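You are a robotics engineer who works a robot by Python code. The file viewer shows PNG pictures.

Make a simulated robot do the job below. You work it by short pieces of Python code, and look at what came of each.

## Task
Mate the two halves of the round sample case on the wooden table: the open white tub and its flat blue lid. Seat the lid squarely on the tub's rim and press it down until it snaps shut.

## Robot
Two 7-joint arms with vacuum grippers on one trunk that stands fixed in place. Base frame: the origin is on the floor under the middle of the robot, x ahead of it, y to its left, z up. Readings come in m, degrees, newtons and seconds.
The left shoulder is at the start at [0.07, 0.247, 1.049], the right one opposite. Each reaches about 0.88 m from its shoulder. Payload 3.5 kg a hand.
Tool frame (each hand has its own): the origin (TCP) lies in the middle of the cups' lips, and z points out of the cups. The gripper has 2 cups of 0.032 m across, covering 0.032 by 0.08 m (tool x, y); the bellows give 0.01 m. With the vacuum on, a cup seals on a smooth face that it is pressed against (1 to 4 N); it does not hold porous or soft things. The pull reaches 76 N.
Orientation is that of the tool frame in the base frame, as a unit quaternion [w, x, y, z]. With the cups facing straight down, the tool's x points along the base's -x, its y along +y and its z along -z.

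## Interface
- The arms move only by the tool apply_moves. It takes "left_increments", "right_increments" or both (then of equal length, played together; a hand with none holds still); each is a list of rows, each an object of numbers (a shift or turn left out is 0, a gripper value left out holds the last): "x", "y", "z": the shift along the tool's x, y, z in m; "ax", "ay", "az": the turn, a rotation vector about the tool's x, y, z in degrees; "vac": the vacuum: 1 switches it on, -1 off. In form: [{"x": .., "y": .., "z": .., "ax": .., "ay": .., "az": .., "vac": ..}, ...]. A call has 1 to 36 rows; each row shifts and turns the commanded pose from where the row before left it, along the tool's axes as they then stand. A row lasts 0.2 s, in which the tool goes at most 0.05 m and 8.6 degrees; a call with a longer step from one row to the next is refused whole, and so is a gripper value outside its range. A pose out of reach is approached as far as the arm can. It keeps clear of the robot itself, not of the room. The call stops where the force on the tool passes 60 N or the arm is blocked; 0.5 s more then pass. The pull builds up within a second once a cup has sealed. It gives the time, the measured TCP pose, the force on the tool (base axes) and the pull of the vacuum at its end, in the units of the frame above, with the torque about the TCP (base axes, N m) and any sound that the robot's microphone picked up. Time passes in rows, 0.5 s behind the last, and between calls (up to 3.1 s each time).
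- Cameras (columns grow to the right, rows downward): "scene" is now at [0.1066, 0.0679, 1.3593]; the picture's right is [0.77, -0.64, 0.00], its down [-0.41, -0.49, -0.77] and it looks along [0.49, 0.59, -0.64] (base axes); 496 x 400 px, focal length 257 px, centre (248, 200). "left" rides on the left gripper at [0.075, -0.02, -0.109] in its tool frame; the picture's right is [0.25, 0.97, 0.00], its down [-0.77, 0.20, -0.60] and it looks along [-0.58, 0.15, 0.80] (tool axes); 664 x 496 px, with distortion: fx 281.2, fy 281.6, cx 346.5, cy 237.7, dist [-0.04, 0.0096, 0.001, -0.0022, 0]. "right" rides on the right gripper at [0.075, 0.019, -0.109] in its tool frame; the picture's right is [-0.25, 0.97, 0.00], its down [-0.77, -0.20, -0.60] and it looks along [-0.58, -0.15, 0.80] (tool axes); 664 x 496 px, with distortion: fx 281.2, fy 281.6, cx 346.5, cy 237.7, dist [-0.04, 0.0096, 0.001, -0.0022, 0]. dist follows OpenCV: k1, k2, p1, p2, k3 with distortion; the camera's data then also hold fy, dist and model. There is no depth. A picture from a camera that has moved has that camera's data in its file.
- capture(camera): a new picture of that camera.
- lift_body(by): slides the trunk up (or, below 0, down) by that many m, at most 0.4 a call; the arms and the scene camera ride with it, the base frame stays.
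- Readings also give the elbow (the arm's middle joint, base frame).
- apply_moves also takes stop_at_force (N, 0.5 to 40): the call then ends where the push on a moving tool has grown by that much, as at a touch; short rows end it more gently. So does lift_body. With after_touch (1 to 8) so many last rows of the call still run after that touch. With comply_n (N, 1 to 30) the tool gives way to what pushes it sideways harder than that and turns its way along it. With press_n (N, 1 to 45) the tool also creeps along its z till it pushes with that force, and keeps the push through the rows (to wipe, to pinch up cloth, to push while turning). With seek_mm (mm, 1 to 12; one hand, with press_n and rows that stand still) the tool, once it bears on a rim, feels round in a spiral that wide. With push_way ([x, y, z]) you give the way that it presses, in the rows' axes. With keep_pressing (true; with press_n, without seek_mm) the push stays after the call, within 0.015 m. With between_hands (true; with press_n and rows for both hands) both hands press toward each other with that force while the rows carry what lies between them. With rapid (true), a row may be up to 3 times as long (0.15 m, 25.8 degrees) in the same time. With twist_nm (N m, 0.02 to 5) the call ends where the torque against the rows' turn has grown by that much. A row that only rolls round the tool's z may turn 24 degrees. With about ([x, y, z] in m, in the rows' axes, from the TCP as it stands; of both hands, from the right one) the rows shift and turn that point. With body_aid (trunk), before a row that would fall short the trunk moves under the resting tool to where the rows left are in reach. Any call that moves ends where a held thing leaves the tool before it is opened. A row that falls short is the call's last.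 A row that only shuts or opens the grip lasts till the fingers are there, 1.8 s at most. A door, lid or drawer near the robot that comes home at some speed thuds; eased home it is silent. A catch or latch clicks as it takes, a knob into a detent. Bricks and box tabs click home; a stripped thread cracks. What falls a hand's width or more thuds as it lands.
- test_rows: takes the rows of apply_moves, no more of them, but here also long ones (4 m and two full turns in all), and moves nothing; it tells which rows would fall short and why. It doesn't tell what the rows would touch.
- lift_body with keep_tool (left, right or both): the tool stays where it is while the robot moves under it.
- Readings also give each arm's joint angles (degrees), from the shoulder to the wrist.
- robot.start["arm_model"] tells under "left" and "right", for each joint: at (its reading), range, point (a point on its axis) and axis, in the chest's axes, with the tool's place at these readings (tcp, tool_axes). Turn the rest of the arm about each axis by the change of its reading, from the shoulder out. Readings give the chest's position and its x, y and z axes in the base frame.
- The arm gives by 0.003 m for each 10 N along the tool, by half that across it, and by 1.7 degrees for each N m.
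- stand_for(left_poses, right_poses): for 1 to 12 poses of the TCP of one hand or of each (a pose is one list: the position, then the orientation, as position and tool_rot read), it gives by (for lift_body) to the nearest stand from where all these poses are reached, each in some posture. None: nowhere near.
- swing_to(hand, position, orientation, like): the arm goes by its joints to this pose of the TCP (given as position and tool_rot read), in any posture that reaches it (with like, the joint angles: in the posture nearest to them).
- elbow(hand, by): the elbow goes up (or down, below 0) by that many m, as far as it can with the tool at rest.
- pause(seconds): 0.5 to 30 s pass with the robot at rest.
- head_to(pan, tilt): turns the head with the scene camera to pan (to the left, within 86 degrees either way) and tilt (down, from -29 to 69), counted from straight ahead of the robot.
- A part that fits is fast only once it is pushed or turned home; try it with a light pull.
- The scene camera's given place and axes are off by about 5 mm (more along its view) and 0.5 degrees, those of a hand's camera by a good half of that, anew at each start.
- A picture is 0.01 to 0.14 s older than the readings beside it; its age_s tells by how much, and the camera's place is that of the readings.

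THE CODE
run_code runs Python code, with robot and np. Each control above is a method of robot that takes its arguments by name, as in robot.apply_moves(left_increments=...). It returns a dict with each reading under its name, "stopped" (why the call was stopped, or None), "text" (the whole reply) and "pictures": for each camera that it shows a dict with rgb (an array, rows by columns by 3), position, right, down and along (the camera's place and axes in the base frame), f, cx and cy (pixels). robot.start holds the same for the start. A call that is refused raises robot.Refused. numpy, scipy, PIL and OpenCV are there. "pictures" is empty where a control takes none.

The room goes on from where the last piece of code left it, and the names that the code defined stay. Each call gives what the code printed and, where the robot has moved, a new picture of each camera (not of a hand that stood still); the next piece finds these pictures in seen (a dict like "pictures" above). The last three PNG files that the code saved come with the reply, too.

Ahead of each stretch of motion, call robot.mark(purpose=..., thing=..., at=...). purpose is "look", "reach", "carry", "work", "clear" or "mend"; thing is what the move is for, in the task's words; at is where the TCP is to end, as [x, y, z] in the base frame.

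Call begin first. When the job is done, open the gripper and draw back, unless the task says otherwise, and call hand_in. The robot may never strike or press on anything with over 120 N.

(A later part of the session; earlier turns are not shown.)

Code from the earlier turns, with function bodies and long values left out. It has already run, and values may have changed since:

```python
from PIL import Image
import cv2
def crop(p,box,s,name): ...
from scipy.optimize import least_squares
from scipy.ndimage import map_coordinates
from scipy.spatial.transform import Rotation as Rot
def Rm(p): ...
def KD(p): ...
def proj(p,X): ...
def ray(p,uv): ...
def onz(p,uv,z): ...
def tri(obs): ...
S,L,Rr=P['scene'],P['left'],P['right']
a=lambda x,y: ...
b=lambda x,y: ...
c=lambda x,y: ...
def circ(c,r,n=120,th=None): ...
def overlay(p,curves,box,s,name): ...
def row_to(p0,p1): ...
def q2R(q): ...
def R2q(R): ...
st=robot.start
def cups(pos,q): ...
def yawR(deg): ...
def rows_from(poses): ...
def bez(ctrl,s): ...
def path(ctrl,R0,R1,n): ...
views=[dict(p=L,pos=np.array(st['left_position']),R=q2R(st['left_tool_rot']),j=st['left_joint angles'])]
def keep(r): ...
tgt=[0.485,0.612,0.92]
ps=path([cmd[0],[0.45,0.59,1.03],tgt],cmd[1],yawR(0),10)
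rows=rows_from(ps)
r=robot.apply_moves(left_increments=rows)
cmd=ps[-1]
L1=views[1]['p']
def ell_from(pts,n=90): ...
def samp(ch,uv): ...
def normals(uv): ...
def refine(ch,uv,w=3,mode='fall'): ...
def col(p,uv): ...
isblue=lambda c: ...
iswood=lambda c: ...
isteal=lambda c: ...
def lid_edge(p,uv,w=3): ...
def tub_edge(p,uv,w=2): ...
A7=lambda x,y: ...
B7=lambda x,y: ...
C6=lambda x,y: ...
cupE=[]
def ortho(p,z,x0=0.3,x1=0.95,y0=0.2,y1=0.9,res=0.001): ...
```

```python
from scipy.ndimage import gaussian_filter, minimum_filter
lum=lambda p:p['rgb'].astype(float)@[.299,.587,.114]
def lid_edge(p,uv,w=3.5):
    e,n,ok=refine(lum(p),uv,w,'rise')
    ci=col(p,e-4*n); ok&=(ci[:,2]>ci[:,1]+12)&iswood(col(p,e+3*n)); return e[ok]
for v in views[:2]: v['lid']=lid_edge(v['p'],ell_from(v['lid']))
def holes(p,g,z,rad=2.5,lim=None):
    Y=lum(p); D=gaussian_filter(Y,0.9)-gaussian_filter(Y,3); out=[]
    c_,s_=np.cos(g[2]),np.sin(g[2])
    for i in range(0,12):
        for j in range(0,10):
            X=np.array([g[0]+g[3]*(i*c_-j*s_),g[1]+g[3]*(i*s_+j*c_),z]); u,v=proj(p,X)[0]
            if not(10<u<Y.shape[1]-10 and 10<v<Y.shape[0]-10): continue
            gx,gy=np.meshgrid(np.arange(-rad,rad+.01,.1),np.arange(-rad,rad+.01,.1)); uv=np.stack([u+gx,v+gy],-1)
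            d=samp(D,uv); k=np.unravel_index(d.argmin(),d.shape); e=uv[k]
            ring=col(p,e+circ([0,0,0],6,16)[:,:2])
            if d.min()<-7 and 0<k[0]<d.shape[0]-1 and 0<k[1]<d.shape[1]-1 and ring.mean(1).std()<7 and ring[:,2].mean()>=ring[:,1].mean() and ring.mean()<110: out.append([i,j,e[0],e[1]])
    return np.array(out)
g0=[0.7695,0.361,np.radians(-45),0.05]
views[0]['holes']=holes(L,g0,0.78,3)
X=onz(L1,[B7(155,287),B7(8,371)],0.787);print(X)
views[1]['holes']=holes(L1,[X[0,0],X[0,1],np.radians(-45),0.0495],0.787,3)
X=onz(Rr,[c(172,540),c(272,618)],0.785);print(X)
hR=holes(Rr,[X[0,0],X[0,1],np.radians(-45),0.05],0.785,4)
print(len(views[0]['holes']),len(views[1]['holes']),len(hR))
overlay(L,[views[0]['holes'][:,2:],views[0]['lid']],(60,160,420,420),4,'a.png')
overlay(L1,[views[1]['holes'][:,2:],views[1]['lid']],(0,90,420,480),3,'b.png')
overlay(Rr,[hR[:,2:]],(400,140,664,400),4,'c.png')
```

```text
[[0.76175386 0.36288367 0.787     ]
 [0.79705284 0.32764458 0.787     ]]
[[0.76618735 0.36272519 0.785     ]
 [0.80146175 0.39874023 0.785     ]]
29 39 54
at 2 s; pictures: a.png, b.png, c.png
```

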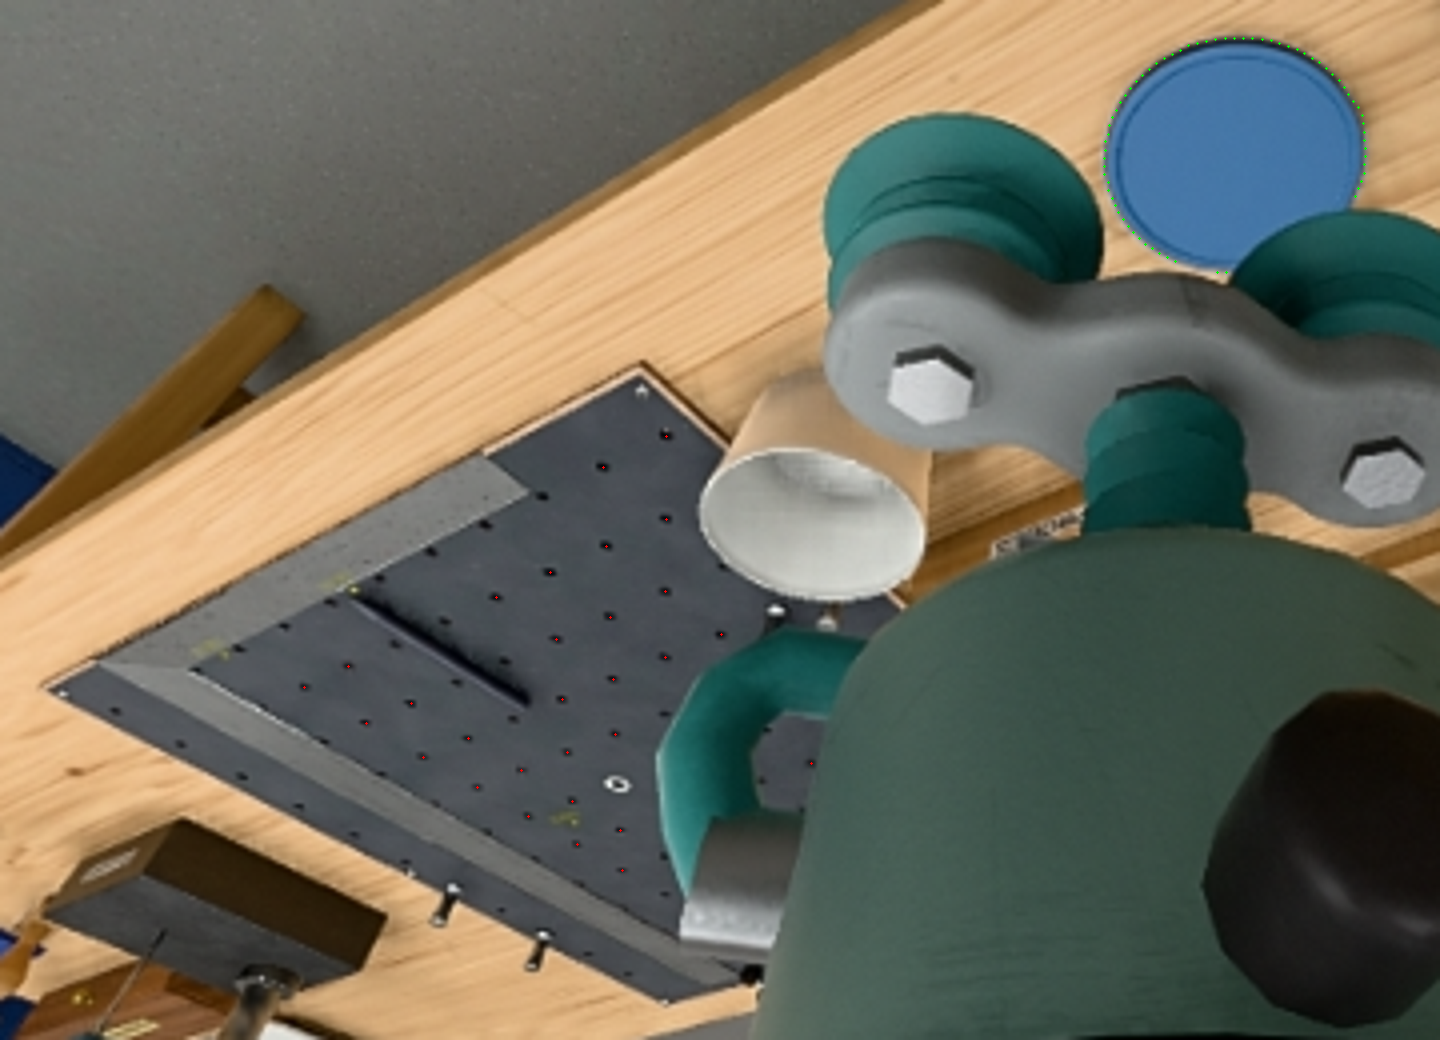

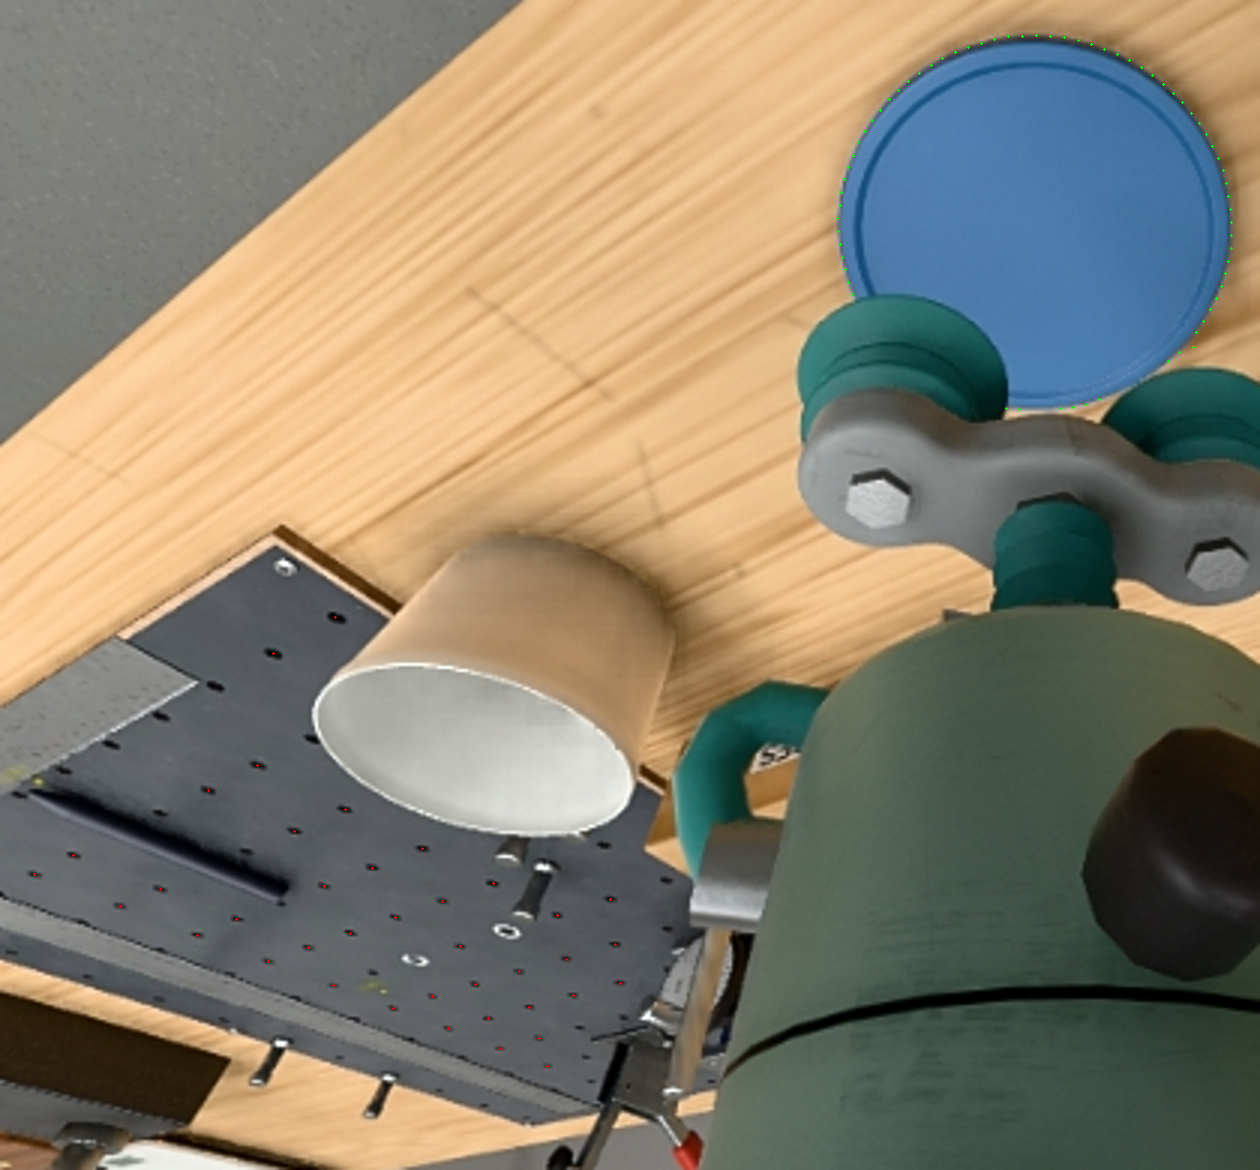

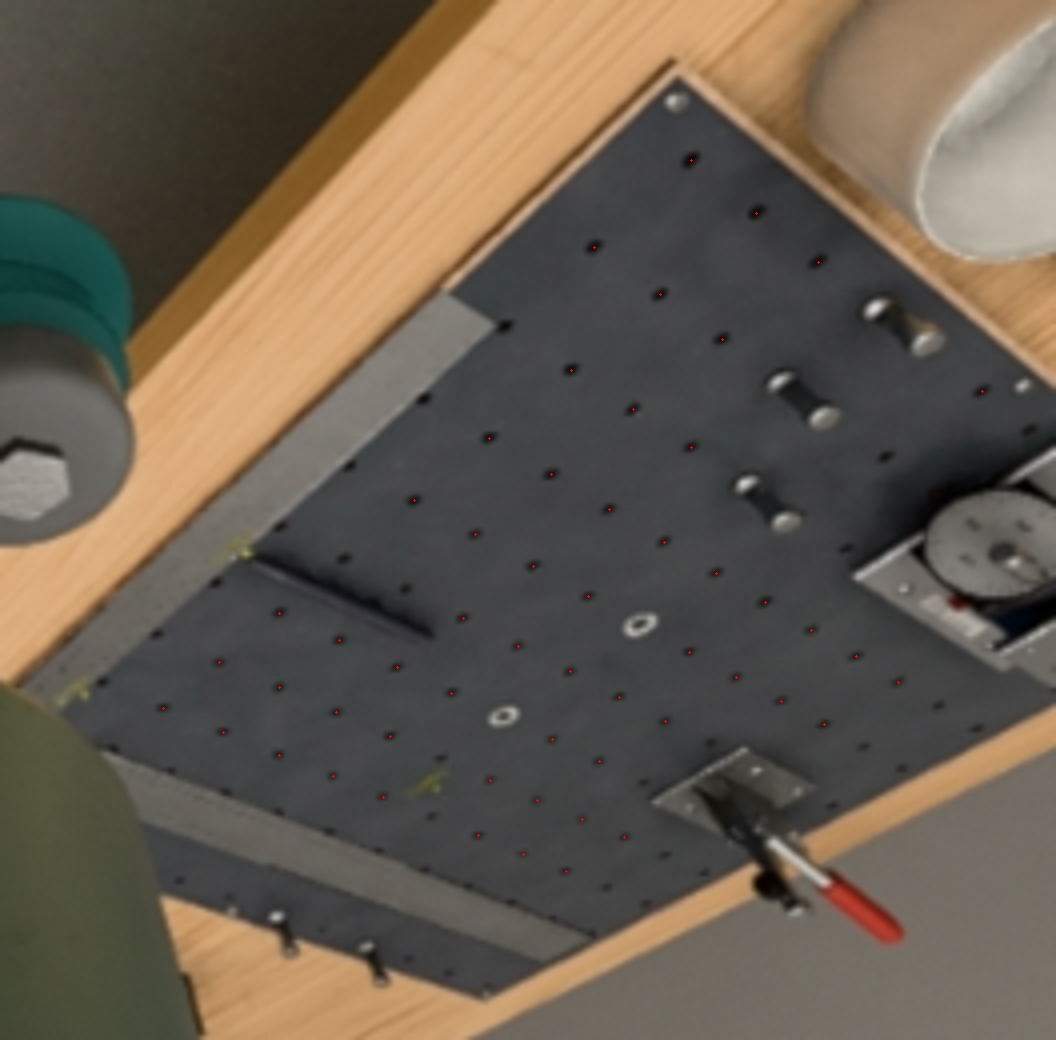

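```python
m0=np.array([0.0751,-0.0197,-0.1098]); M0=np.mean([Rm(v['p'])@v['R'] for v in views],0); u_,_,vt_=np.linalg.svd(M0); M0=u_@vt_
def mkcam(p,pos,R):
    d=dict(p); d['position']=pos; d['right'],d['down'],d['along']=R; return d
def camof(v,Q,i):
    Rt=Rot.from_rotvec(Q['w%d'%i]).as_matrix()@v['R']; 
    pos=0.5*(v['pos']+v['p']['position']-v['R']@m0)+Q['t%d'%i]
    return mkcam(v['p'],pos+Rt@(m0+Q['mt']),M0@Rot.from_rotvec(Q['mw']).as_matrix()@Rt.T),pos,Rt
def toolcam(Q): return mkcam(L,m0+Q['mt'],M0@Rot.from_rotvec(Q['mw']).as_matrix())
def cres(p,uv,c,r):
    f=lambda u:np.linalg.norm(onz(p,u,c[2])[:,:2]-c[:2],axis=1)-r
    d=f(uv); gx=(f(uv+[.2,0])-d)/.2; gy=(f(uv+[0,.2])-d)/.2
    return d/np.hypot(gx,gy)
def gridX(g,h):
    c_,s_=np.cos(g[3]),np.sin(g[3]); return np.c_[g[0]+g[4]*(h[:,0]*c_-h[:,1]*s_),g[1]+g[4]*(h[:,0]*s_+h[:,1]*c_),np.full(len(h),g[2])]
Q=dict(mt=np.zeros(3),mw=np.zeros(3),lid=np.array([.515,.62,.785,.06]),lh=np.array([.007]),tub=np.array([.736,.457,.85,.057]),g=np.array([.765,.362,.785,-np.pi/4,.05]),cup=np.array([0.,0.016]),rt=np.zeros(3),rw=np.zeros(3),eb=np.zeros(1))
extra=[]
def resid(Q,verbose=False):
    o={}
    o['mt']=Q['mt']/.0025;o['mw']=Q['mw']/np.radians(.3);o['lh']=(Q['lh']-.007)/.004;o['cup']=(Q['cup']-[-.0005,.016])/[.001,.0003];o['eb']=Q['eb']/.2
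    o['rt']=Q['rt']/.003;o['rw']=Q['rw']/np.radians(.3);o['pitch']=(Q['g'][4:]-.05)/.0002
    tc=toolcam(Q)
    for s,e in zip((-1,1),cupE): o['cup%d'%s]=cres(tc,e,np.array([0,s*.024,Q['cup'][0]]),Q['cup'][1])/.6
    pr=mkcam(Rr,Rr['position']+Q['rt'],Rm(Rr)@Rot.from_rotvec(Q['rw']).as_matrix())
    o['hR']=(proj(pr,gridX(Q['g'],hR))-hR[:,2:]).ravel()/.3
    for i,v in enumerate(views):
        o['t%d'%i]=Q['t%d'%i]/.0005;o['w%d'%i]=Q['w%d'%i]/np.radians(.07)
        p,pos,Rt=camof(v,Q,i)
        if 'lid' in v: o['lid%d'%i]=(np.minimum(cres(p,v['lid'],Q['lid'][:3],Q['lid'][3]),cres(p,v['lid'],Q['lid'][:3]-[0,0,Q['lh'][0]],Q['lid'][3]))-Q['eb'])/.5
        if 'tub' in v: o['tub%d'%i]=cres(p,v['tub'],Q['tub'][:3],Q['tub'][3])/.6
        if 'holes' in v and len(v['holes']): o['h%d'%i]=(proj(p,gridX(Q['g'],v['holes']))-v['holes'][:,2:]).ravel()/.3
    for f in extra: f(Q,o)
    if verbose: print({k:round(float(np.sqrt(np.mean(x**2))),2) for k,x in o.items()})
    return np.concatenate(list(o.values()))
def solve():
    global Q
    for i in range(len(views)): Q.setdefault('t%d'%i,np.zeros(3));Q.setdefault('w%d'%i,np.zeros(3))
    ks=list(Q);ix=np.cumsum([0]+[len(Q[k]) for k in ks]);un=lambda x:{k:x[ix[i]:ix[i+1]] for i,k in enumerate(ks)}
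    f=least_squares(lambda x:resid(un(x-1)),np.concatenate([Q[k] for k in ks])+1,loss='soft_l1',f_scale=1.5,diff_step=1e-6,x_scale=1e-3)
    Q=un(f.x-1);sd=un(np.sqrt(np.diag(np.linalg.inv(f.jac.T@f.jac))));resid(Q,True)
    for k in ks: print(k,Q[k].round(4),sd[k].round(4))
solve()
```

```text
{'mt': 0.7, 'mw': 0.5, 'lh': 0.21, 'cup': 0.89, 'eb': 0.02, 'rt': 0.26, 'rw': 0.94, 'pitch': 0.19, 'cup-1': 0.22, 'cup1': 0.18, 'hR': 0.28, 't0': 0.17, 'w0': 0.25, 'lid0': 0.36, 'tub0': 0.69, 'h0': 0.33, 't1': 0.15, 'w1': 0.25, 'lid1': 0.69, 'tub1': 0.37, 'h1': 0.42}
mt [ 0.0013 -0.0026 -0.0008] [0.0002 0.0002 0.0009]
mw [0.0009 0.0024 0.0038] [0.0011 0.0011 0.0016]
lid [0.5164 0.6162 0.788  0.0604] [0.0009 0.0005 0.002  0.0006]
lh [0.0062] [0.0008]
tub [0.7418 0.4564 0.8527 0.056 ] [0.0012 0.0008 0.0012 0.0002]
g [ 0.7634  0.3614  0.787  -0.7848  0.05  ] [0.0013 0.0009 0.0014 0.0018 0.0001]
cup [-0.0005  0.0164] [0.0009 0.0001]
rt [-0.0005  0.0007 -0.001 ] [0.0012 0.0016 0.0014]
rw [-0.0045 -0.0048  0.0055] [0.001  0.0009 0.0019]
eb [0.0044] [0.1829]
t0 [0.0001 0.0001 0.0001] [0.0004 0.0004 0.0005]
w0 [-0.     -0.0005 -0.0001] [0.001  0.001  0.0009]
t1 [-0.0001 -0.0001 -0.0001] [0.0004 0.0004 0.0005]
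w1 [-0.      0.0003  0.0004] [0.001  0.001  0.0009]
at 2 s; pictures: none, as the robot has not moved
```

```python
tub=Q['tub'][:3].copy(); lid=Q['lid'][:3].copy()
sh=np.array([0.0703,0.2468]); dv=tub[:2]-sh; print(np.linalg.norm(dv)); dv/=np.linalg.norm(dv); yw=np.degrees(np.arctan2(dv[1],dv[0])); print(yw)
for d in (0.008,0.012,0.015,0.018,0.021,0.024,0.027):
    g=lid-[d,0,0]; t=tub-np.r_[d*dv,0]
    ps=[cmd,(g,yawR(0)),(g+[0.03,-0.02,0.1],yawR(0)),(t+[0,0,0.03],yawR(yw)),(t+[0,0,0.003],yawR(yw)),(t+[0,0,-0.02],yawR(yw))]
    print(d,robot.test_rows(left_increments=rows_from(ps))['text'][:130], robot.stand_for(left_poses=[list(t)+R2q(yawR(yw))])['text'])
p1=camof(views[1],Q,1)[0]
X=onz(p1,[A7(158,520),A7(560,158),A7(962,520),A7(560,915),A7(138,520),A7(560,143),A7(980,520)],lid[2]);print(np.linalg.norm(X[:,:2]-lid[:2],axis=1))
```

```text
0.7034356307730285
17.338512869127854
0.008 every row is in reach by: None
0.012 every row is in reach by: None
0.015 every row is in reach by: None
0.018 every row is in reach by: None
0.021 every row is in reach by: None
0.024 every row is in reach by: None
0.027 every row is in reach by: None
[0.05306068 0.05353756 0.05314574 0.05285641 0.05563196 0.05519846
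 0.05547002]
at 2 s; pictures: scene
```

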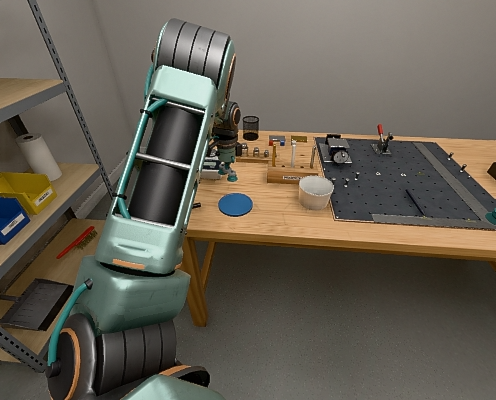

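```python
AM=st['arm_model']['left']
def fk(j,chest=np.array([0.0003,0.0003,1.0496])):
    R=np.eye(3);t=np.zeros(3)
    for q,q0_,pt,ax in zip(j,AM['at'],AM['point'],AM['axis']):
        ax=np.array(ax)/np.linalg.norm(ax);Ri=Rot.from_rotvec(ax*np.radians(q-q0_)).as_matrix();pt=np.array(pt)
        t=t+R@(pt-Ri@pt);R=R@Ri
    return chest+t+R@np.array(AM['tcp']),R@np.array(AM['tool_axes']).T
print(fk(views[0]['j'])[0],fk(views[1]['j'])[0])
lo,hi=np.array(AM['range']).T
for d in (0,0.005,0.01,0.015,0.018,0.021,0.024,0.027):
  for dz in (0.003,0.03):
    t=tub-np.r_[d*dv,-dz]
    def e(j):
        p,R=fk(j);return np.r_[(p-t)*1000,Rot.from_matrix(R@yawR(yw).T).as_rotvec()*3000,(j-np.array(views[1]['j']))*0.002]
    f=least_squares(e,np.array(views[1]['j'],float),bounds=(lo,hi));print(d,dz,f.x.round(1),f.fun[:3].round(2))
for d in (-0.02,-0.01,-0.005,0,0.003,0.006):
    t=tub-np.r_[d*dv,0]
    ps=[cmd,(g,yawR(0)),(g+[0.03,-0.02,0.1],yawR(0)),(t+[0,0,0.003],yawR(yw))]
    print(d,robot.test_rows(left_increments=rows_from(ps))['text'][:150])
for d in (0.03,0.04,0.05,0.07,0.1):
    t=tub-np.r_[d*dv,0];print(d,robot.stand_for(left_poses=[list(t)+R2q(yawR(yw))])['text'])
```

```text
[0.35029153 0.52993846 1.13316734] [0.48543048 0.61051409 0.92122557]
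0 0.003 [ 94.9  17.3  -1.4  10.3  -0.  -84.3   0. ] [-9.35 -2.92  0.06]
0 0.03 [ 97.2  17.2  -2.1  10.3  -0.  -86.5   0. ] [-9.69 -3.02 -0.33]
0.005 0.003 [ 94.9  17.3  -1.4  10.3  -0.  -84.3   0. ] [-4.6  -1.43  0.03]
0.005 0.03 [ 97.2  17.2  -2.1  10.3  -0.  -86.5   0. ] [-4.94 -1.54 -0.17]
0.01 0.003 [ 96.1  17.3  -1.8  12.8  -0.2 -83.    0.2] [-0. -0.  0.]
0.01 0.03 [ 97.2  17.2  -2.1  10.3  -0.  -86.5   0. ] [-0.19 -0.06 -0.01]
0.015 0.003 [101.9  17.1  -4.   24.2  -2.  -77.1   1.7] [-0. -0.  0.]
0.015 0.03 [104.   17.   -4.4  23.7  -1.6 -79.6   1.4] [-0. -0. -0.]
0.018 0.003 [103.7  17.   -4.8  27.8  -2.7 -75.3   2.3] [-0. -0.  0.]
0.018 0.03 [105.9  16.8  -5.2  27.4  -2.3 -77.7   2. ] [-0. -0. -0.]
0.021 0.003 [105.2  16.9  -5.5  30.8  -3.3 -73.7   2.8] [-0. -0.  0.]
0.021 0.03 [107.4  16.7  -5.9  30.5  -2.9 -76.2   2.5] [-0. -0. -0.]
0.024 0.003 [106.5  16.8  -6.1  33.4  -3.9 -72.4   3.3] [-0. -0.  0.]
0.024 0.03 [108.7  16.6  -6.5  33.1  -3.4 -74.8   2.9] [-0. -0. -0.]
0.027 0.003 [107.7  16.6  -6.7  35.7  -4.4 -71.1   3.7] [-0. -0.  0.]
0.027 0.03 [109.9  16.5  -7.   35.5  -3.9 -73.6   3.3] [-0. -0. -0.]
-0.02 left hand would fall short: row 3 (row 3: the arm is stretched; short by 0.044 m and 3.0 degrees; no clear posture reaches the last pose from here; it
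-0.01 left hand would fall short: row 3 (row 3: the arm is stretched; short by 0.03 m and 2.0 degrees; no clear posture reaches the last pose from here; it 
-0.005 left hand would fall short: row 3 (row 3: the arm is stretched; short by 0.022 m and 1.0 degrees; no clear posture reaches the last pose from here; it
0 left hand would fall short: row 3 (row 3: the arm is stretched; short by 0.015 m and 1.0 degrees; no clear posture reaches the last pose from here; it
0.003 left hand would fall short: row 3 (row 3: the arm is stretched; short by 0.01 m and 1.0 degrees; no clear posture reaches the last pose from here; it 
0.006 left hand would fall short: row 3 (row 3: the arm is stretched; short by 0.005 m and 0.0 degrees; no clear posture reaches the last pose from here; it
0.03 by: None
0.04 by: None
0.05 by: 0.0
0.07 by: 0.0
0.1 by: 0.0
at 2 s; pictures: scene
```

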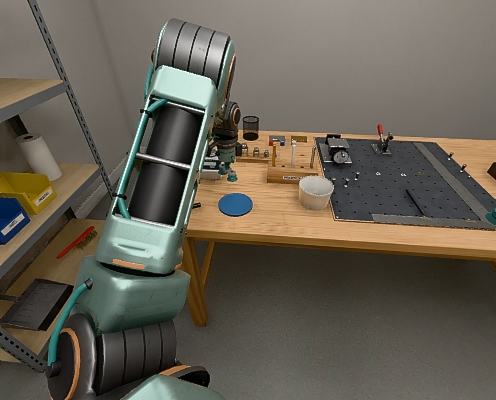

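```python
D=0.017
tgt=[lid[0]-D,lid[1],0.803]
ps=path([cmd[0],[tgt[0],tgt[1],0.86],tgt],cmd[1],yawR(0),7)
robot.mark(purpose='reach',thing='flat blue lid',at=[float(x) for x in (tgt[0],tgt[1],lid[2])])
r=robot.apply_moves(left_increments=rows_from(ps)); cmd=ps[-1]; print(r['text']); keep(r)
v=views[-1]; i=len(views)-1; Q['t%d'%i]=np.zeros(3);Q['w%d'%i]=np.zeros(3)
p=camof(v,Q,i)[0]
overlay(p,[circ(Q['lid'],Q['lid'][3]),circ(Q['tub'],Q['tub'][3])],(0,0,664,496),2,'a.png')
```

```text
clock: 4.4
left_position: [0.4995, 0.6164, 0.8019]
left_tool_rot: [0.0, 0.0, 1.0, 0.0]
left_contact_force: [0.0, 0.3, -0.2]
left_moment: [0.0, 0.01, -0.01]
left_pull: 0.1
left_joint angles: [125.6, 27.0, -36.7, 79.1, -21.5, -41.5, -27.4]
left_elbow: [0.3372, 0.4278, 1.2041]
right_position: [0.5387, 0.0125, 1.118]
right_tool_rot: [0.0, 0.001, 1.0, 0.001]
right_contact_force: [0.0, 0.3, -0.2]
right_moment: [-0.01, 0.02, -0.01]
right_pull: 0.1
right_joint angles: [147.8, -14.5, 40.2, 63.3, 57.1, -77.5, -15.2]
right_elbow: [0.2727, -0.139, 1.3225]
left joints allow a turn about the tool's z of: [180.0, -250.0]
trunk travel left (down, up): [-0.545, 0.295]
chest position: [0.0004, 0.0004, 1.0496]
chest axes: [[1.0, 0.0, -0.0002], [0.0, 1.0, -0.0002], [0.0002, 0.0002, 1.0]]
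head pan, tilt: [50.1, 39.5]
at 4 s; pictures: scene, left, a.png
```

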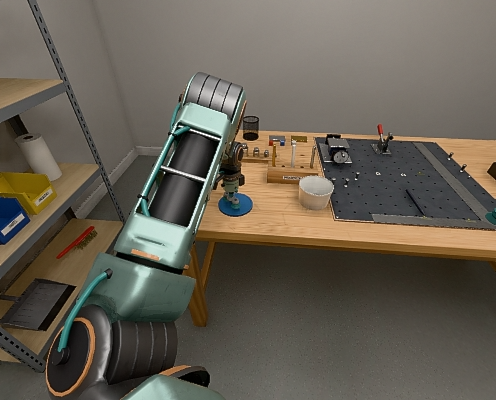

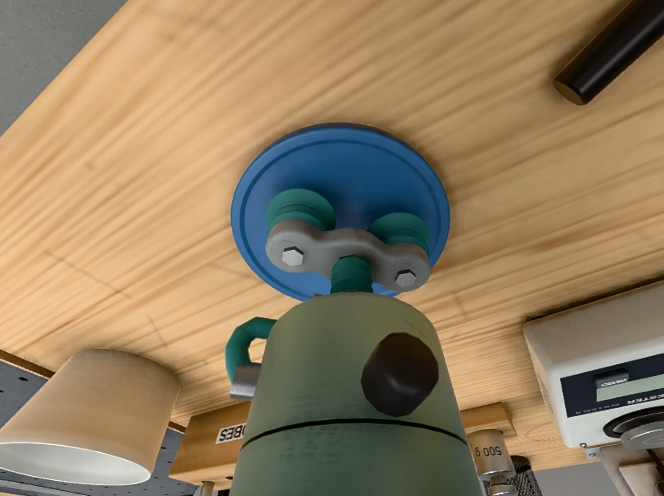

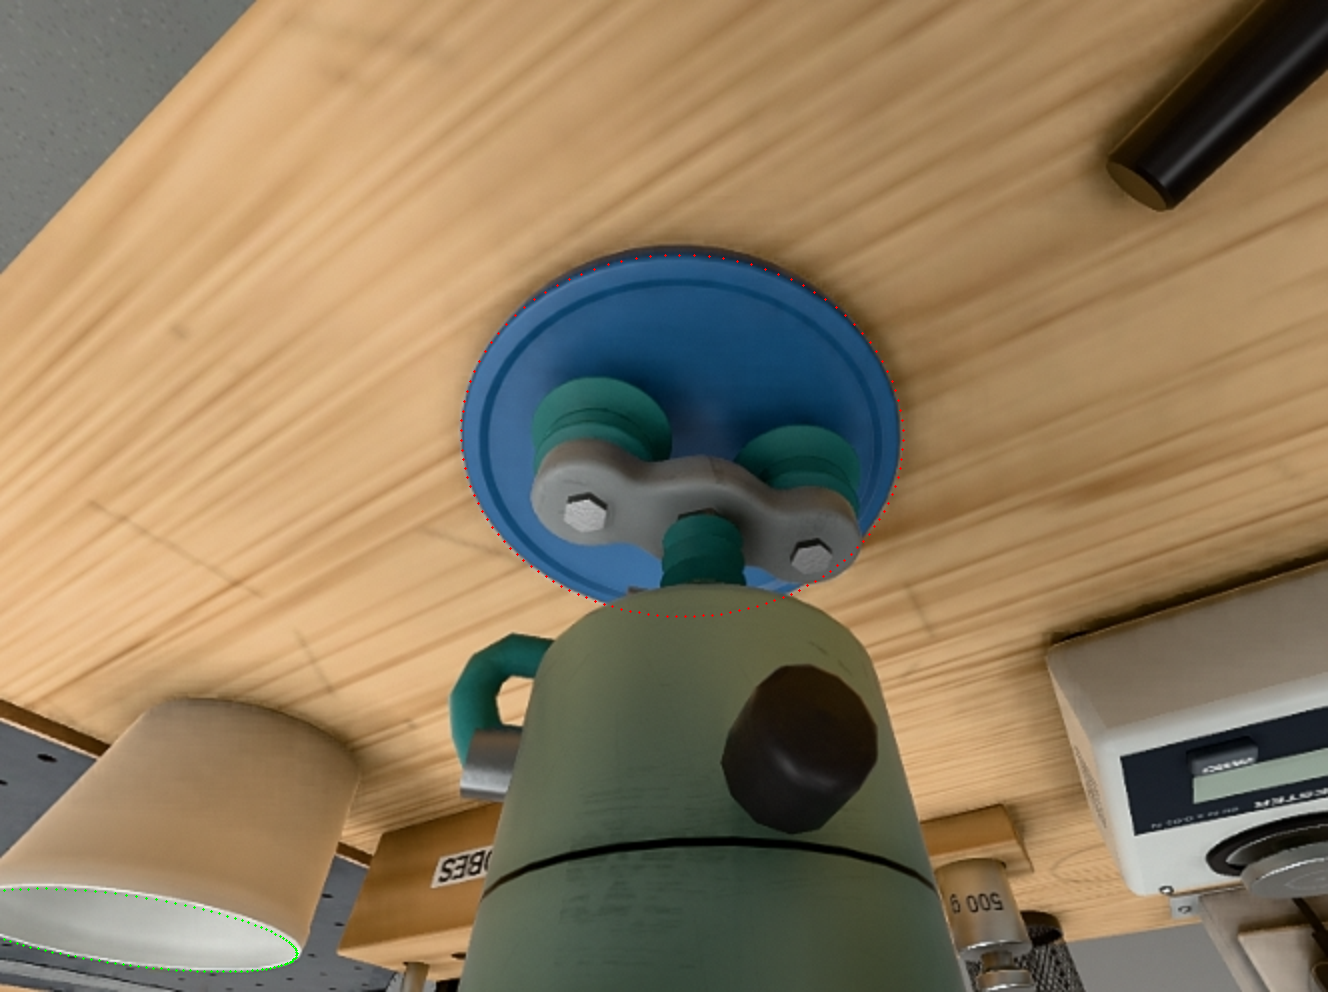

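```python
v['lid']=lid_edge(v['p'],proj(p,circ(Q['lid'][:3]-[0,0,.003],Q['lid'][3])),5)
e=tub_edge(v['p'],proj(p,circ(Q['tub'],Q['tub'][3],90)),2.5); v['tub']=e[e[:,0]>4]
solve()
robot.mark(purpose='reach',thing='flat blue lid',at=[float(cmd[0][0]),float(cmd[0][1]),0.786])
rows=[dict(z=0.004),dict(z=0.004),dict(z=0.003)]+[dict(z=0.0015)]*9+[dict(vac=1),dict(),dict()]
r=robot.apply_moves(left_increments=rows,stop_at_force=2.5,after_touch=3); print(r['text']); keep(r)
```

```text
{'mt': 0.69, 'mw': 0.44, 'lh': 0.18, 'cup': 0.9, 'eb': 0.25, 'rt': 0.24, 'rw': 0.94, 'pitch': 0.47, 'cup-1': 0.22, 'cup1': 0.18, 'hR': 0.28, 't0': 0.12, 'w0': 0.4, 'lid0': 0.42, 'tub0': 0.72, 'h0': 0.34, 't1': 0.62, 'w1': 0.33, 'lid1': 0.7, 'tub1': 0.34, 'h1': 0.43, 't2': 0.56, 'w2': 0.55, 'lid2': 1.09, 'tub2': 0.37}
mt [ 0.0013 -0.0026 -0.0008] [0.0002 0.0002 0.0009]
mw [0.0005 0.0019 0.0034] [0.0009 0.0009 0.0016]
lid [0.5168 0.6161 0.7874 0.0605] [0.0006 0.0004 0.0013 0.0004]
lh [0.0077] [0.0004]
tub [0.7424 0.4562 0.852  0.0561] [0.001  0.0007 0.0011 0.0002]
g [ 0.7639  0.361   0.7863 -0.7847  0.0501] [0.0012 0.0008 0.0013 0.0017 0.0001]
cup [-0.0005  0.0164] [0.0009 0.0001]
rt [-0.0003  0.     -0.0012] [0.0012 0.0015 0.0014]
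rw [-0.0045 -0.0048  0.0054] [0.001  0.0009 0.0018]
eb [-0.051] [0.1596]
t0 [-0.     -0.0001  0.0001] [0.0004 0.0004 0.0005]
w0 [-0.0003 -0.0007  0.0004] [0.001  0.0009 0.0008]
t1 [ 0.0001 -0.0001 -0.0005] [0.0003 0.0003 0.0004]
w1 [ 0.0001 -0.0001  0.0007] [0.0009 0.0009 0.0008]
t2 [-0.0001  0.0002  0.0004] [0.0003 0.0003 0.0005]
w2 [ 0.0001  0.0006 -0.001 ] [0.001 0.001 0.001]
clock: 8.0
left_position: [0.499, 0.6158, 0.7852]
left_tool_rot: [0.0, 0.0, 1.0, 0.0]
left_contact_force: [-0.6, -0.2, 0.9]
left_mean force: [-0.15, 0.13, 1.02]
left_moment: [0.0, -0.04, 0.01]
left_pull: 75.2
left_joint angles: [123.4, 27.7, -35.6, 78.5, -21.3, -40.0, -27.3]
left_elbow: [0.3426, 0.428, 1.1976]
right_position: [0.5379, 0.0116, 1.1178]
right_tool_rot: [0.0, 0.001, 1.0, 0.001]
right_contact_force: [-0.6, 0.3, 0.0]
right_mean force: [-0.08, -0.34, 0.27]
right_moment: [-0.03, 0.0, 0.02]
right_pull: 0.1
right_joint angles: [147.8, -14.5, 40.2, 63.3, 57.1, -77.5, -15.2]
right_elbow: [0.2727, -0.139, 1.3225]
left joints allow a turn about the tool's z of: [180.0, -250.0]
a touch in row 10; it went on from row 13
trunk travel left (down, up): [-0.545, 0.295]
chest position: [0.0002, -0.0002, 1.0496]
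chest axes: [[1.0, 0.0, 0.0], [0.0, 1.0, 0.0003], [0.0, -0.0003, 1.0]]
head pan, tilt: [50.1, 39.5]
at 8 s; pictures: scene, left
```

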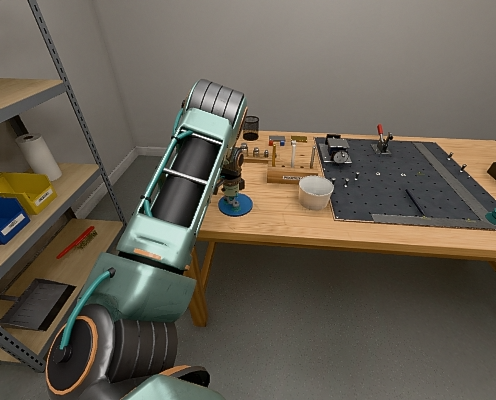

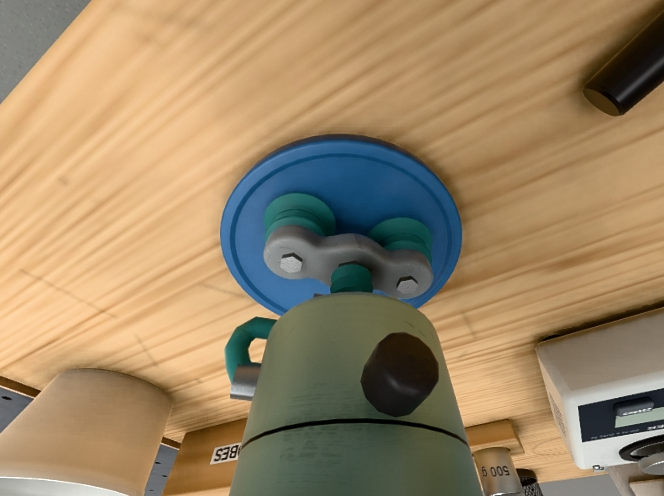

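```python
print('rack front',onz(S,[a(465,315),a(660,325)],0.778)); pr_=onz(S,[a(503,218),a(617,223),a(730,228)],0.82); print('probes',pr_)
tub=Q['tub'][:3].copy(); lid=Q['lid'][:3].copy()
p0=np.array([cmd[0][0],cmd[0][1],0.785]); off=yawR(0).T@np.r_[lid[:2]-p0[:2],0]; print(off)
tgt=tub-yawR(yw)@off; tgt[2]=0.882
ps=path([p0,p0+[0,0,0.125],p0+[0.05,-0.035,0.125],tgt+[-0.04,0.028,0.03],tgt],yawR(0),yawR(yw),16)
for P_,R_ in ps:
    c_=P_+R_@off; print(c_.round(3),'tub gap',round(np.linalg.norm(c_[:2]-tub[:2])-0.118,3),'probe gap',round(np.linalg.norm(pr_[:,:2]-c_[:2],axis=1).min()-0.061,3))
rows=rows_from(ps); t=robot.test_rows(left_increments=rows)['text']; print(t)
gap=min(np.linalg.norm(pr_[:,:2]-(P_+R_@off)[:2],axis=1).min()-0.061 for P_,R_ in ps)
if t.startswith('every') and gap>0.03:
    robot.mark(purpose='carry',thing='flat blue lid',at=[float(tgt[0]),float(tgt[1]),0.857])
    r=robot.apply_moves(left_increments=rows); cmd=ps[-1]; print(tgt,r['text']); keep(r)
    v=views[-1]; i=len(views)-1; Q['t%d'%i]=np.zeros(3);Q['w%d'%i]=np.zeros(3)
    p,pos,Rt=camof(v,Q,i)
    overlay(p,[pos+circ(off+[0,0,-.002],Q['lid'][3])@Rt.T,circ(Q['tub'],Q['tub'][3])],(190,50,490,330),4,'a.png')
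```

```text
rack front [[0.68409325 0.64183022 0.778     ]
 [0.77241014 0.55382665 0.778     ]]
probes [[0.73582937 0.66367386 0.82      ]
 [0.7884849  0.61180914 0.82      ]
 [0.84015604 0.5608394  0.82      ]]
[-1.74171989e-02 -1.96214306e-05  0.00000000e+00]
[0.517 0.616 0.785] tub gap 0.159 probe gap 0.163
[0.517 0.616 0.788] tub gap 0.159 probe gap 0.163
[0.517 0.616 0.799] tub gap 0.158 probe gap 0.163
[0.518 0.616 0.815] tub gap 0.157 probe gap 0.162
[0.522 0.613 0.837] tub gap 0.153 probe gap 0.159
[0.531 0.607 0.861] tub gap 0.142 probe gap 0.152
[0.549 0.595 0.882] tub gap 0.12 probe gap 0.138
[0.574 0.577 0.895] tub gap 0.09 probe gap 0.123
[0.601 0.557 0.902] tub gap 0.056 probe gap 0.111
[0.629 0.537 0.904] tub gap 0.021 probe gap 0.104
[0.656 0.518 0.903] tub gap -0.012 probe gap 0.101
[0.681 0.5   0.901] tub gap -0.042 probe gap 0.094
[0.702 0.485 0.897] tub gap -0.069 probe gap 0.093
[0.72  0.472 0.893] tub gap -0.09 probe gap 0.089
[0.732 0.463 0.888] tub gap -0.106 probe gap 0.084
[0.74  0.458 0.884] tub gap -0.115 probe gap 0.083
[0.742 0.456 0.882] tub gap -0.118 probe gap 0.082
every row is in reach
[0.72580304 0.45102197 0.882     ] clock: 11.5
left_position: [0.7273, 0.4496, 0.8842]
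left_tool_rot: [-0.002, -0.149, 0.989, 0.0]
left_contact_force: [-0.9, -0.8, 0.5]
left_moment: [-0.01, 0.02, 0.0]
left_pull: 75.4
left_joint angles: [104.7, 17.0, -5.6, 24.8, -5.7, -79.4, 4.8]
left_elbow: [0.407, 0.3515, 1.1037]
right_position: [0.538, 0.0119, 1.1178]
right_tool_rot: [0.0, 0.001, 1.0, 0.001]
right_contact_force: [1.2, 0.0, -0.4]
right_moment: [-0.02, 0.01, -0.02]
right_pull: 0.1
right_joint angles: [147.8, -14.5, 40.2, 63.3, 57.1, -77.5, -15.2]
right_elbow: [0.2727, -0.139, 1.3225]
left joints allow a turn about the tool's z of: [190.0, -190.0]
trunk travel left (down, up): [-0.545, 0.295]
chest position: [0.0003, 0.0001, 1.0496]
chest axes: [[1.0, 0.0, -0.0001], [0.0, 1.0, 0.0], [0.0001, 0.0, 1.0]]
head pan, tilt: [50.1, 39.5]
at 12 s; pictures: scene, left, a.png
```

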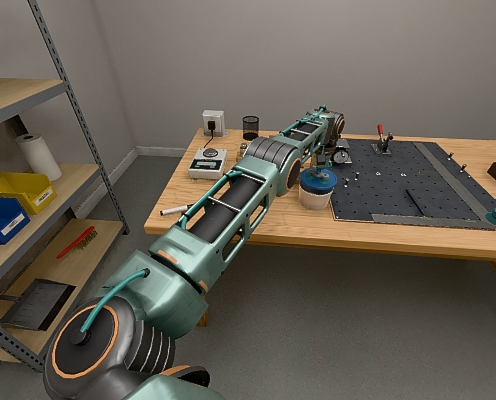

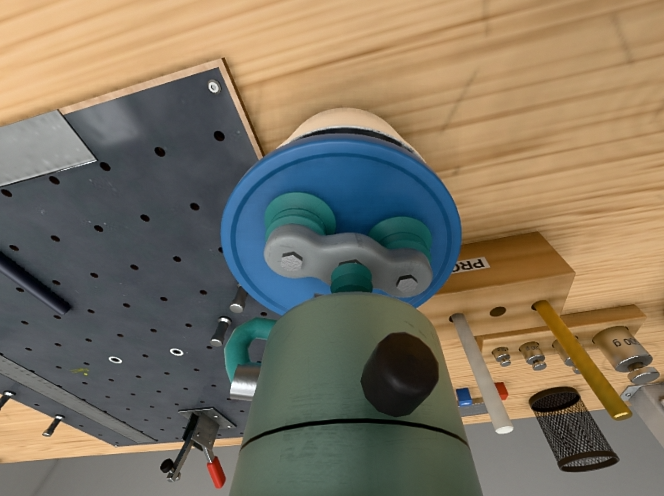

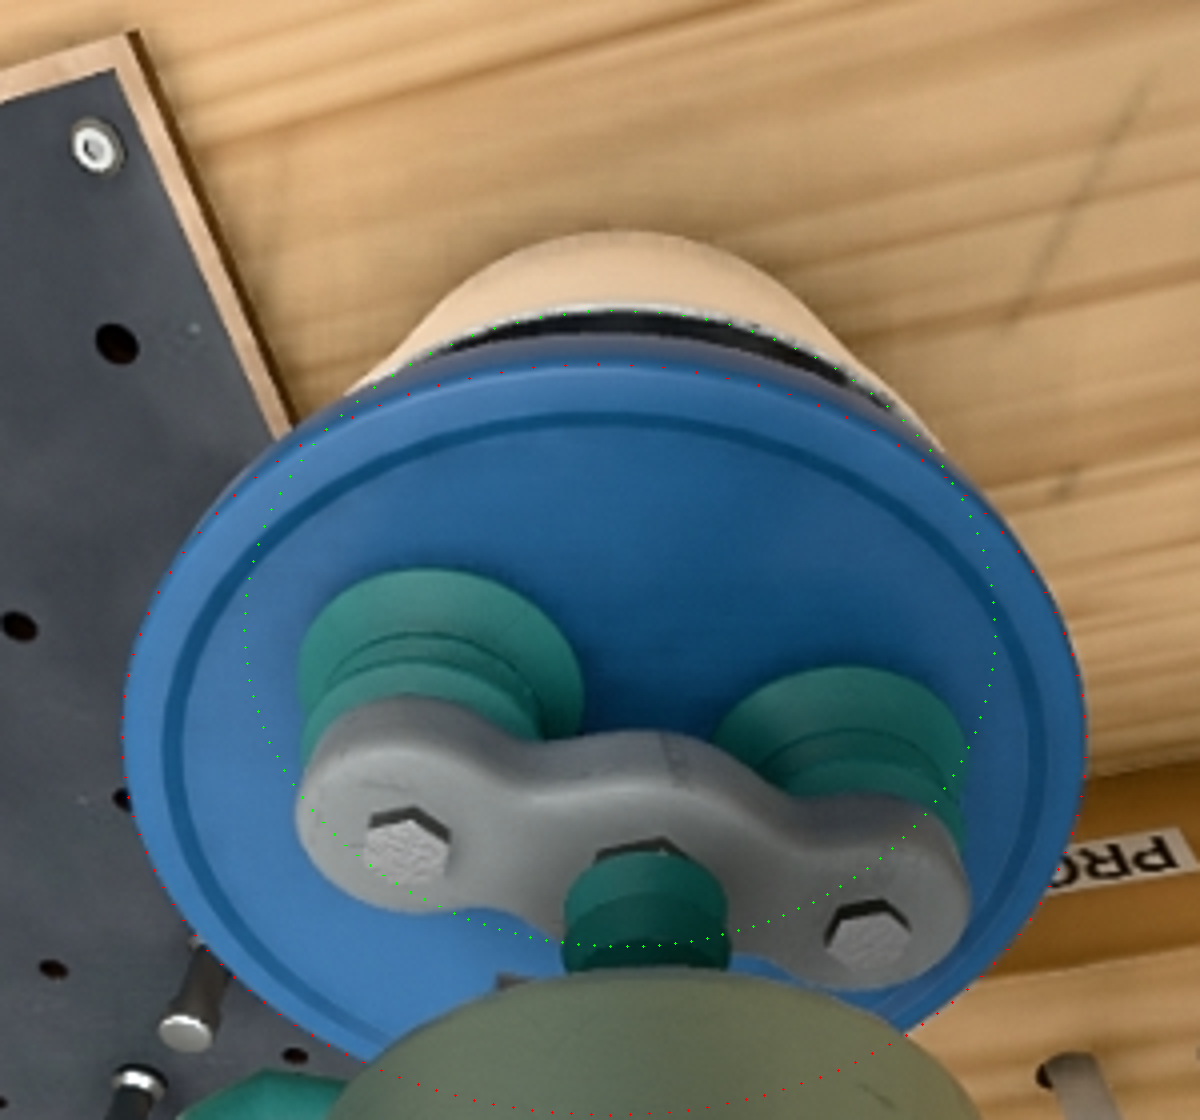

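```python
def holes2(p,g):
    Y=lum(p);out=[]
    for i in range(0,8):
        for j in range(0,7):
            X=gridX(g,np.array([[i,j]]))[0]; uv=proj(p,X)[0]
            if not(10<uv[0]<654 and 10<uv[1]<486): continue
            ring=col(p,proj(p,circ(X,0.009,24)))
            if ring.mean(1).std()>7 or ring.mean()>110 or ring[:,2].mean()<ring[:,1].mean() or ring[:,2].mean()>ring[:,0].mean()+25: continue
            gx,gy=np.meshgrid(np.arange(-.008,.00801,.0004),np.arange(-.008,.00801,.0004)); m=np.hypot(gx,gy)<.008
            XX=X+np.c_[gx[m],gy[m],0*gx[m]]; w=np.clip(ring.mean()*0.8-samp(Y,proj(p,XX)),0,ring.mean()*.35)
            if w.max()<10: continue
            out.append([i,j,*proj(p,(XX*w[:,None]).sum(0)/w.sum())[0]])
    return np.array(out)
v['holes']=holes2(p,Q['g']); print(len(v['holes']))
uv=proj(p,circ(Q['tub'],Q['tub'][3],240)); im=v['p']['rgb'].astype(float)
ei,n,ok=refine(lum(v['p']),uv,3,'rise'); sel=(uv[:,1]<142)&(uv[:,0]>305)&(uv[:,0]<398)
eo,n,ok2=refine(im[...,0]-im[...,2],uv,4,'rise')
print(np.linalg.norm(onz(p,ei[sel],tub[2])[:,:2]-tub[:2],axis=1).round(4));print(np.linalg.norm(onz(p,eo[sel],tub[2])[:,:2]-tub[:2],axis=1).round(4))
v['tub']=((ei+eo)/2)[sel&ok&ok2]
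views[3]['lid']=lid_edge(views[3]['p'],proj(camof(views[3],{**Q,'t3':np.zeros(3),'w3':np.zeros(3)},3)[0],circ(Q['lid'][:3]-[0,0,.003],Q['lid'][3])),6)
solve()
p,pos,Rt=camof(v,Q,4); print('tcp',pos,r['left_position'],v['p']['position']-v['R']@m0,'axis',Rt[:,2])
# lid in hand from its dark ring
tc=toolcam(Q)
for vv in (views[3],views[4]):
    uv=proj(tc,circ(off+[0,0,-.002],0.0545,160)); e,n,ok=refine(gaussian_filter(lum(vv['p']),1.2),uv,4,'min')
    ok&=isblue(col(vv['p'],e+5*n))&isblue(col(vv['p'],e-5*n))&(e[:,1]<275); vv['ring']=e[ok]
    f=least_squares(lambda x:cres(tc,e[ok],np.r_[x[:2],-.002],x[2]),[off[0],0,.0545],loss='soft_l1',x_scale=1e-3);print(f.x,f.fun.std(),ok.sum())
p3,pos3,R3=camof(views[3],Q,3); offv=R3.T@(Q['lid'][:3]-pos3); print('in hand',offv)
print('lid centre now',pos+Rt@offv,'tub',Q['tub'])
overlay(p,[v['holes'][:,2:],v['tub'],v['ring']],(0,50,490,400),3,'a.png')
crop(seen['scene'],(285,150,355,220),12,'b.png')
```

```text
28
[0.0563 0.0563 0.0562 0.0561 0.0561 0.0563 0.056  0.056  0.0561 0.0563
 0.0561 0.056  0.0561 0.056  0.0561 0.0561 0.0561 0.0561 0.0561 0.0561
 0.056  0.056  0.0561 0.0562 0.0561 0.0559 0.056  0.0561 0.0562 0.0561
 0.056  0.056  0.0561]
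[0.0571 0.0571 0.0573 0.0572 0.0572 0.0572 0.0572 0.0572 0.0571 0.0571
 0.0572 0.0572 0.0571 0.0571 0.0571 0.0571 0.0571 0.057  0.057  0.0571
 0.057  0.057  0.0569 0.0572 0.0571 0.0571 0.0571 0.0571 0.0571 0.0571
 0.057  0.0571 0.0568]
{'mt': 0.7, 'mw': 0.44, 'lh': 0.21, 'cup': 0.89, 'eb': 0.26, 'rt': 0.31, 'rw': 0.93, 'pitch': 0.6, 'cup-1': 0.22, 'cup1': 0.18, 'hR': 0.28, 't0': 0.13, 'w0': 0.53, 'lid0': 0.43, 'tub0': 0.72, 'h0': 0.32, 't1': 0.66, 'w1': 0.56, 'lid1': 0.7, 'tub1': 0.35, 'h1': 0.45, 't2': 0.64, 'w2': 0.51, 'lid2': 1.09, 'tub2': 0.37, 't3': 0.37, 'w3': 0.09, 'lid3': 3.17, 't4': 0.59, 'w4': 0.7, 'tub4': 0.22, 'h4': 0.25}
mt [ 0.0013 -0.0026 -0.0009] [0.0002 0.0002 0.0009]
mw [0.0011 0.002  0.0033] [0.0008 0.0008 0.0013]
lid [0.5167 0.6162 0.7876 0.0604] [0.0005 0.0003 0.0011 0.0003]
lh [0.0078] [0.0003]
tub [0.742  0.4564 0.8521 0.0561] [0.0005 0.0004 0.001  0.0001]
g [ 0.7646  0.3609  0.7858 -0.7847  0.0501] [0.0006 0.0005 0.0011 0.0014 0.0001]
cup [-0.0005  0.0164] [0.0009 0.0001]
rt [ 0.0002 -0.0002 -0.0016] [0.001  0.0011 0.0013]
rw [-0.0044 -0.0048  0.0054] [0.001  0.0009 0.0015]
eb [-0.0527] [0.1541]
t0 [-0.0001 -0.0001 -0.0001] [0.0004 0.0004 0.0004]
w0 [-0.0006 -0.0006  0.0007] [0.001  0.0008 0.0008]
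t1 [ 0.     -0.0002 -0.0005] [0.0003 0.0003 0.0004]
w1 [0.0001 0.0002 0.0012] [0.0008 0.0008 0.0008]
t2 [-0.0002  0.0002  0.0005] [0.0003 0.0003 0.0003]
w2 [-0.0001  0.0007 -0.0008] [0.0009 0.0009 0.001 ]
t4 [0.0001 0.0001 0.0005] [0.0004 0.0004 0.0004]
w4 [ 0.001  -0.0003 -0.001 ] [0.001  0.0008 0.0008]
t3 [ 0.0001 -0.0001 -0.0003] [0.0003 0.0003 0.0003]
w3 [-0.0001  0.0002 -0.    ] [0.0011 0.0012 0.0012]
tcp [0.72696606 0.44974865 0.88330388] [0.7273, 0.4496, 0.8842] [0.72652754 0.44968656 0.88141562] axis [-3.65672406e-03  4.52039519e-04 -9.99993212e-01]
[-0.01745613  0.00011332  0.05474406] 0.0946015915835579 91
[-1.68928983e-02  5.23363309e-05  5.44042391e-02] 0.07967170148382281 92
in hand [-1.68984657e-02 -4.91126545e-05 -2.64881468e-03]
lid centre now [0.74314342 0.45466309 0.88589577] tub [0.74198659 0.45636937 0.85206399 0.0560567 ]
at 12 s; pictures: a.png, b.png
```

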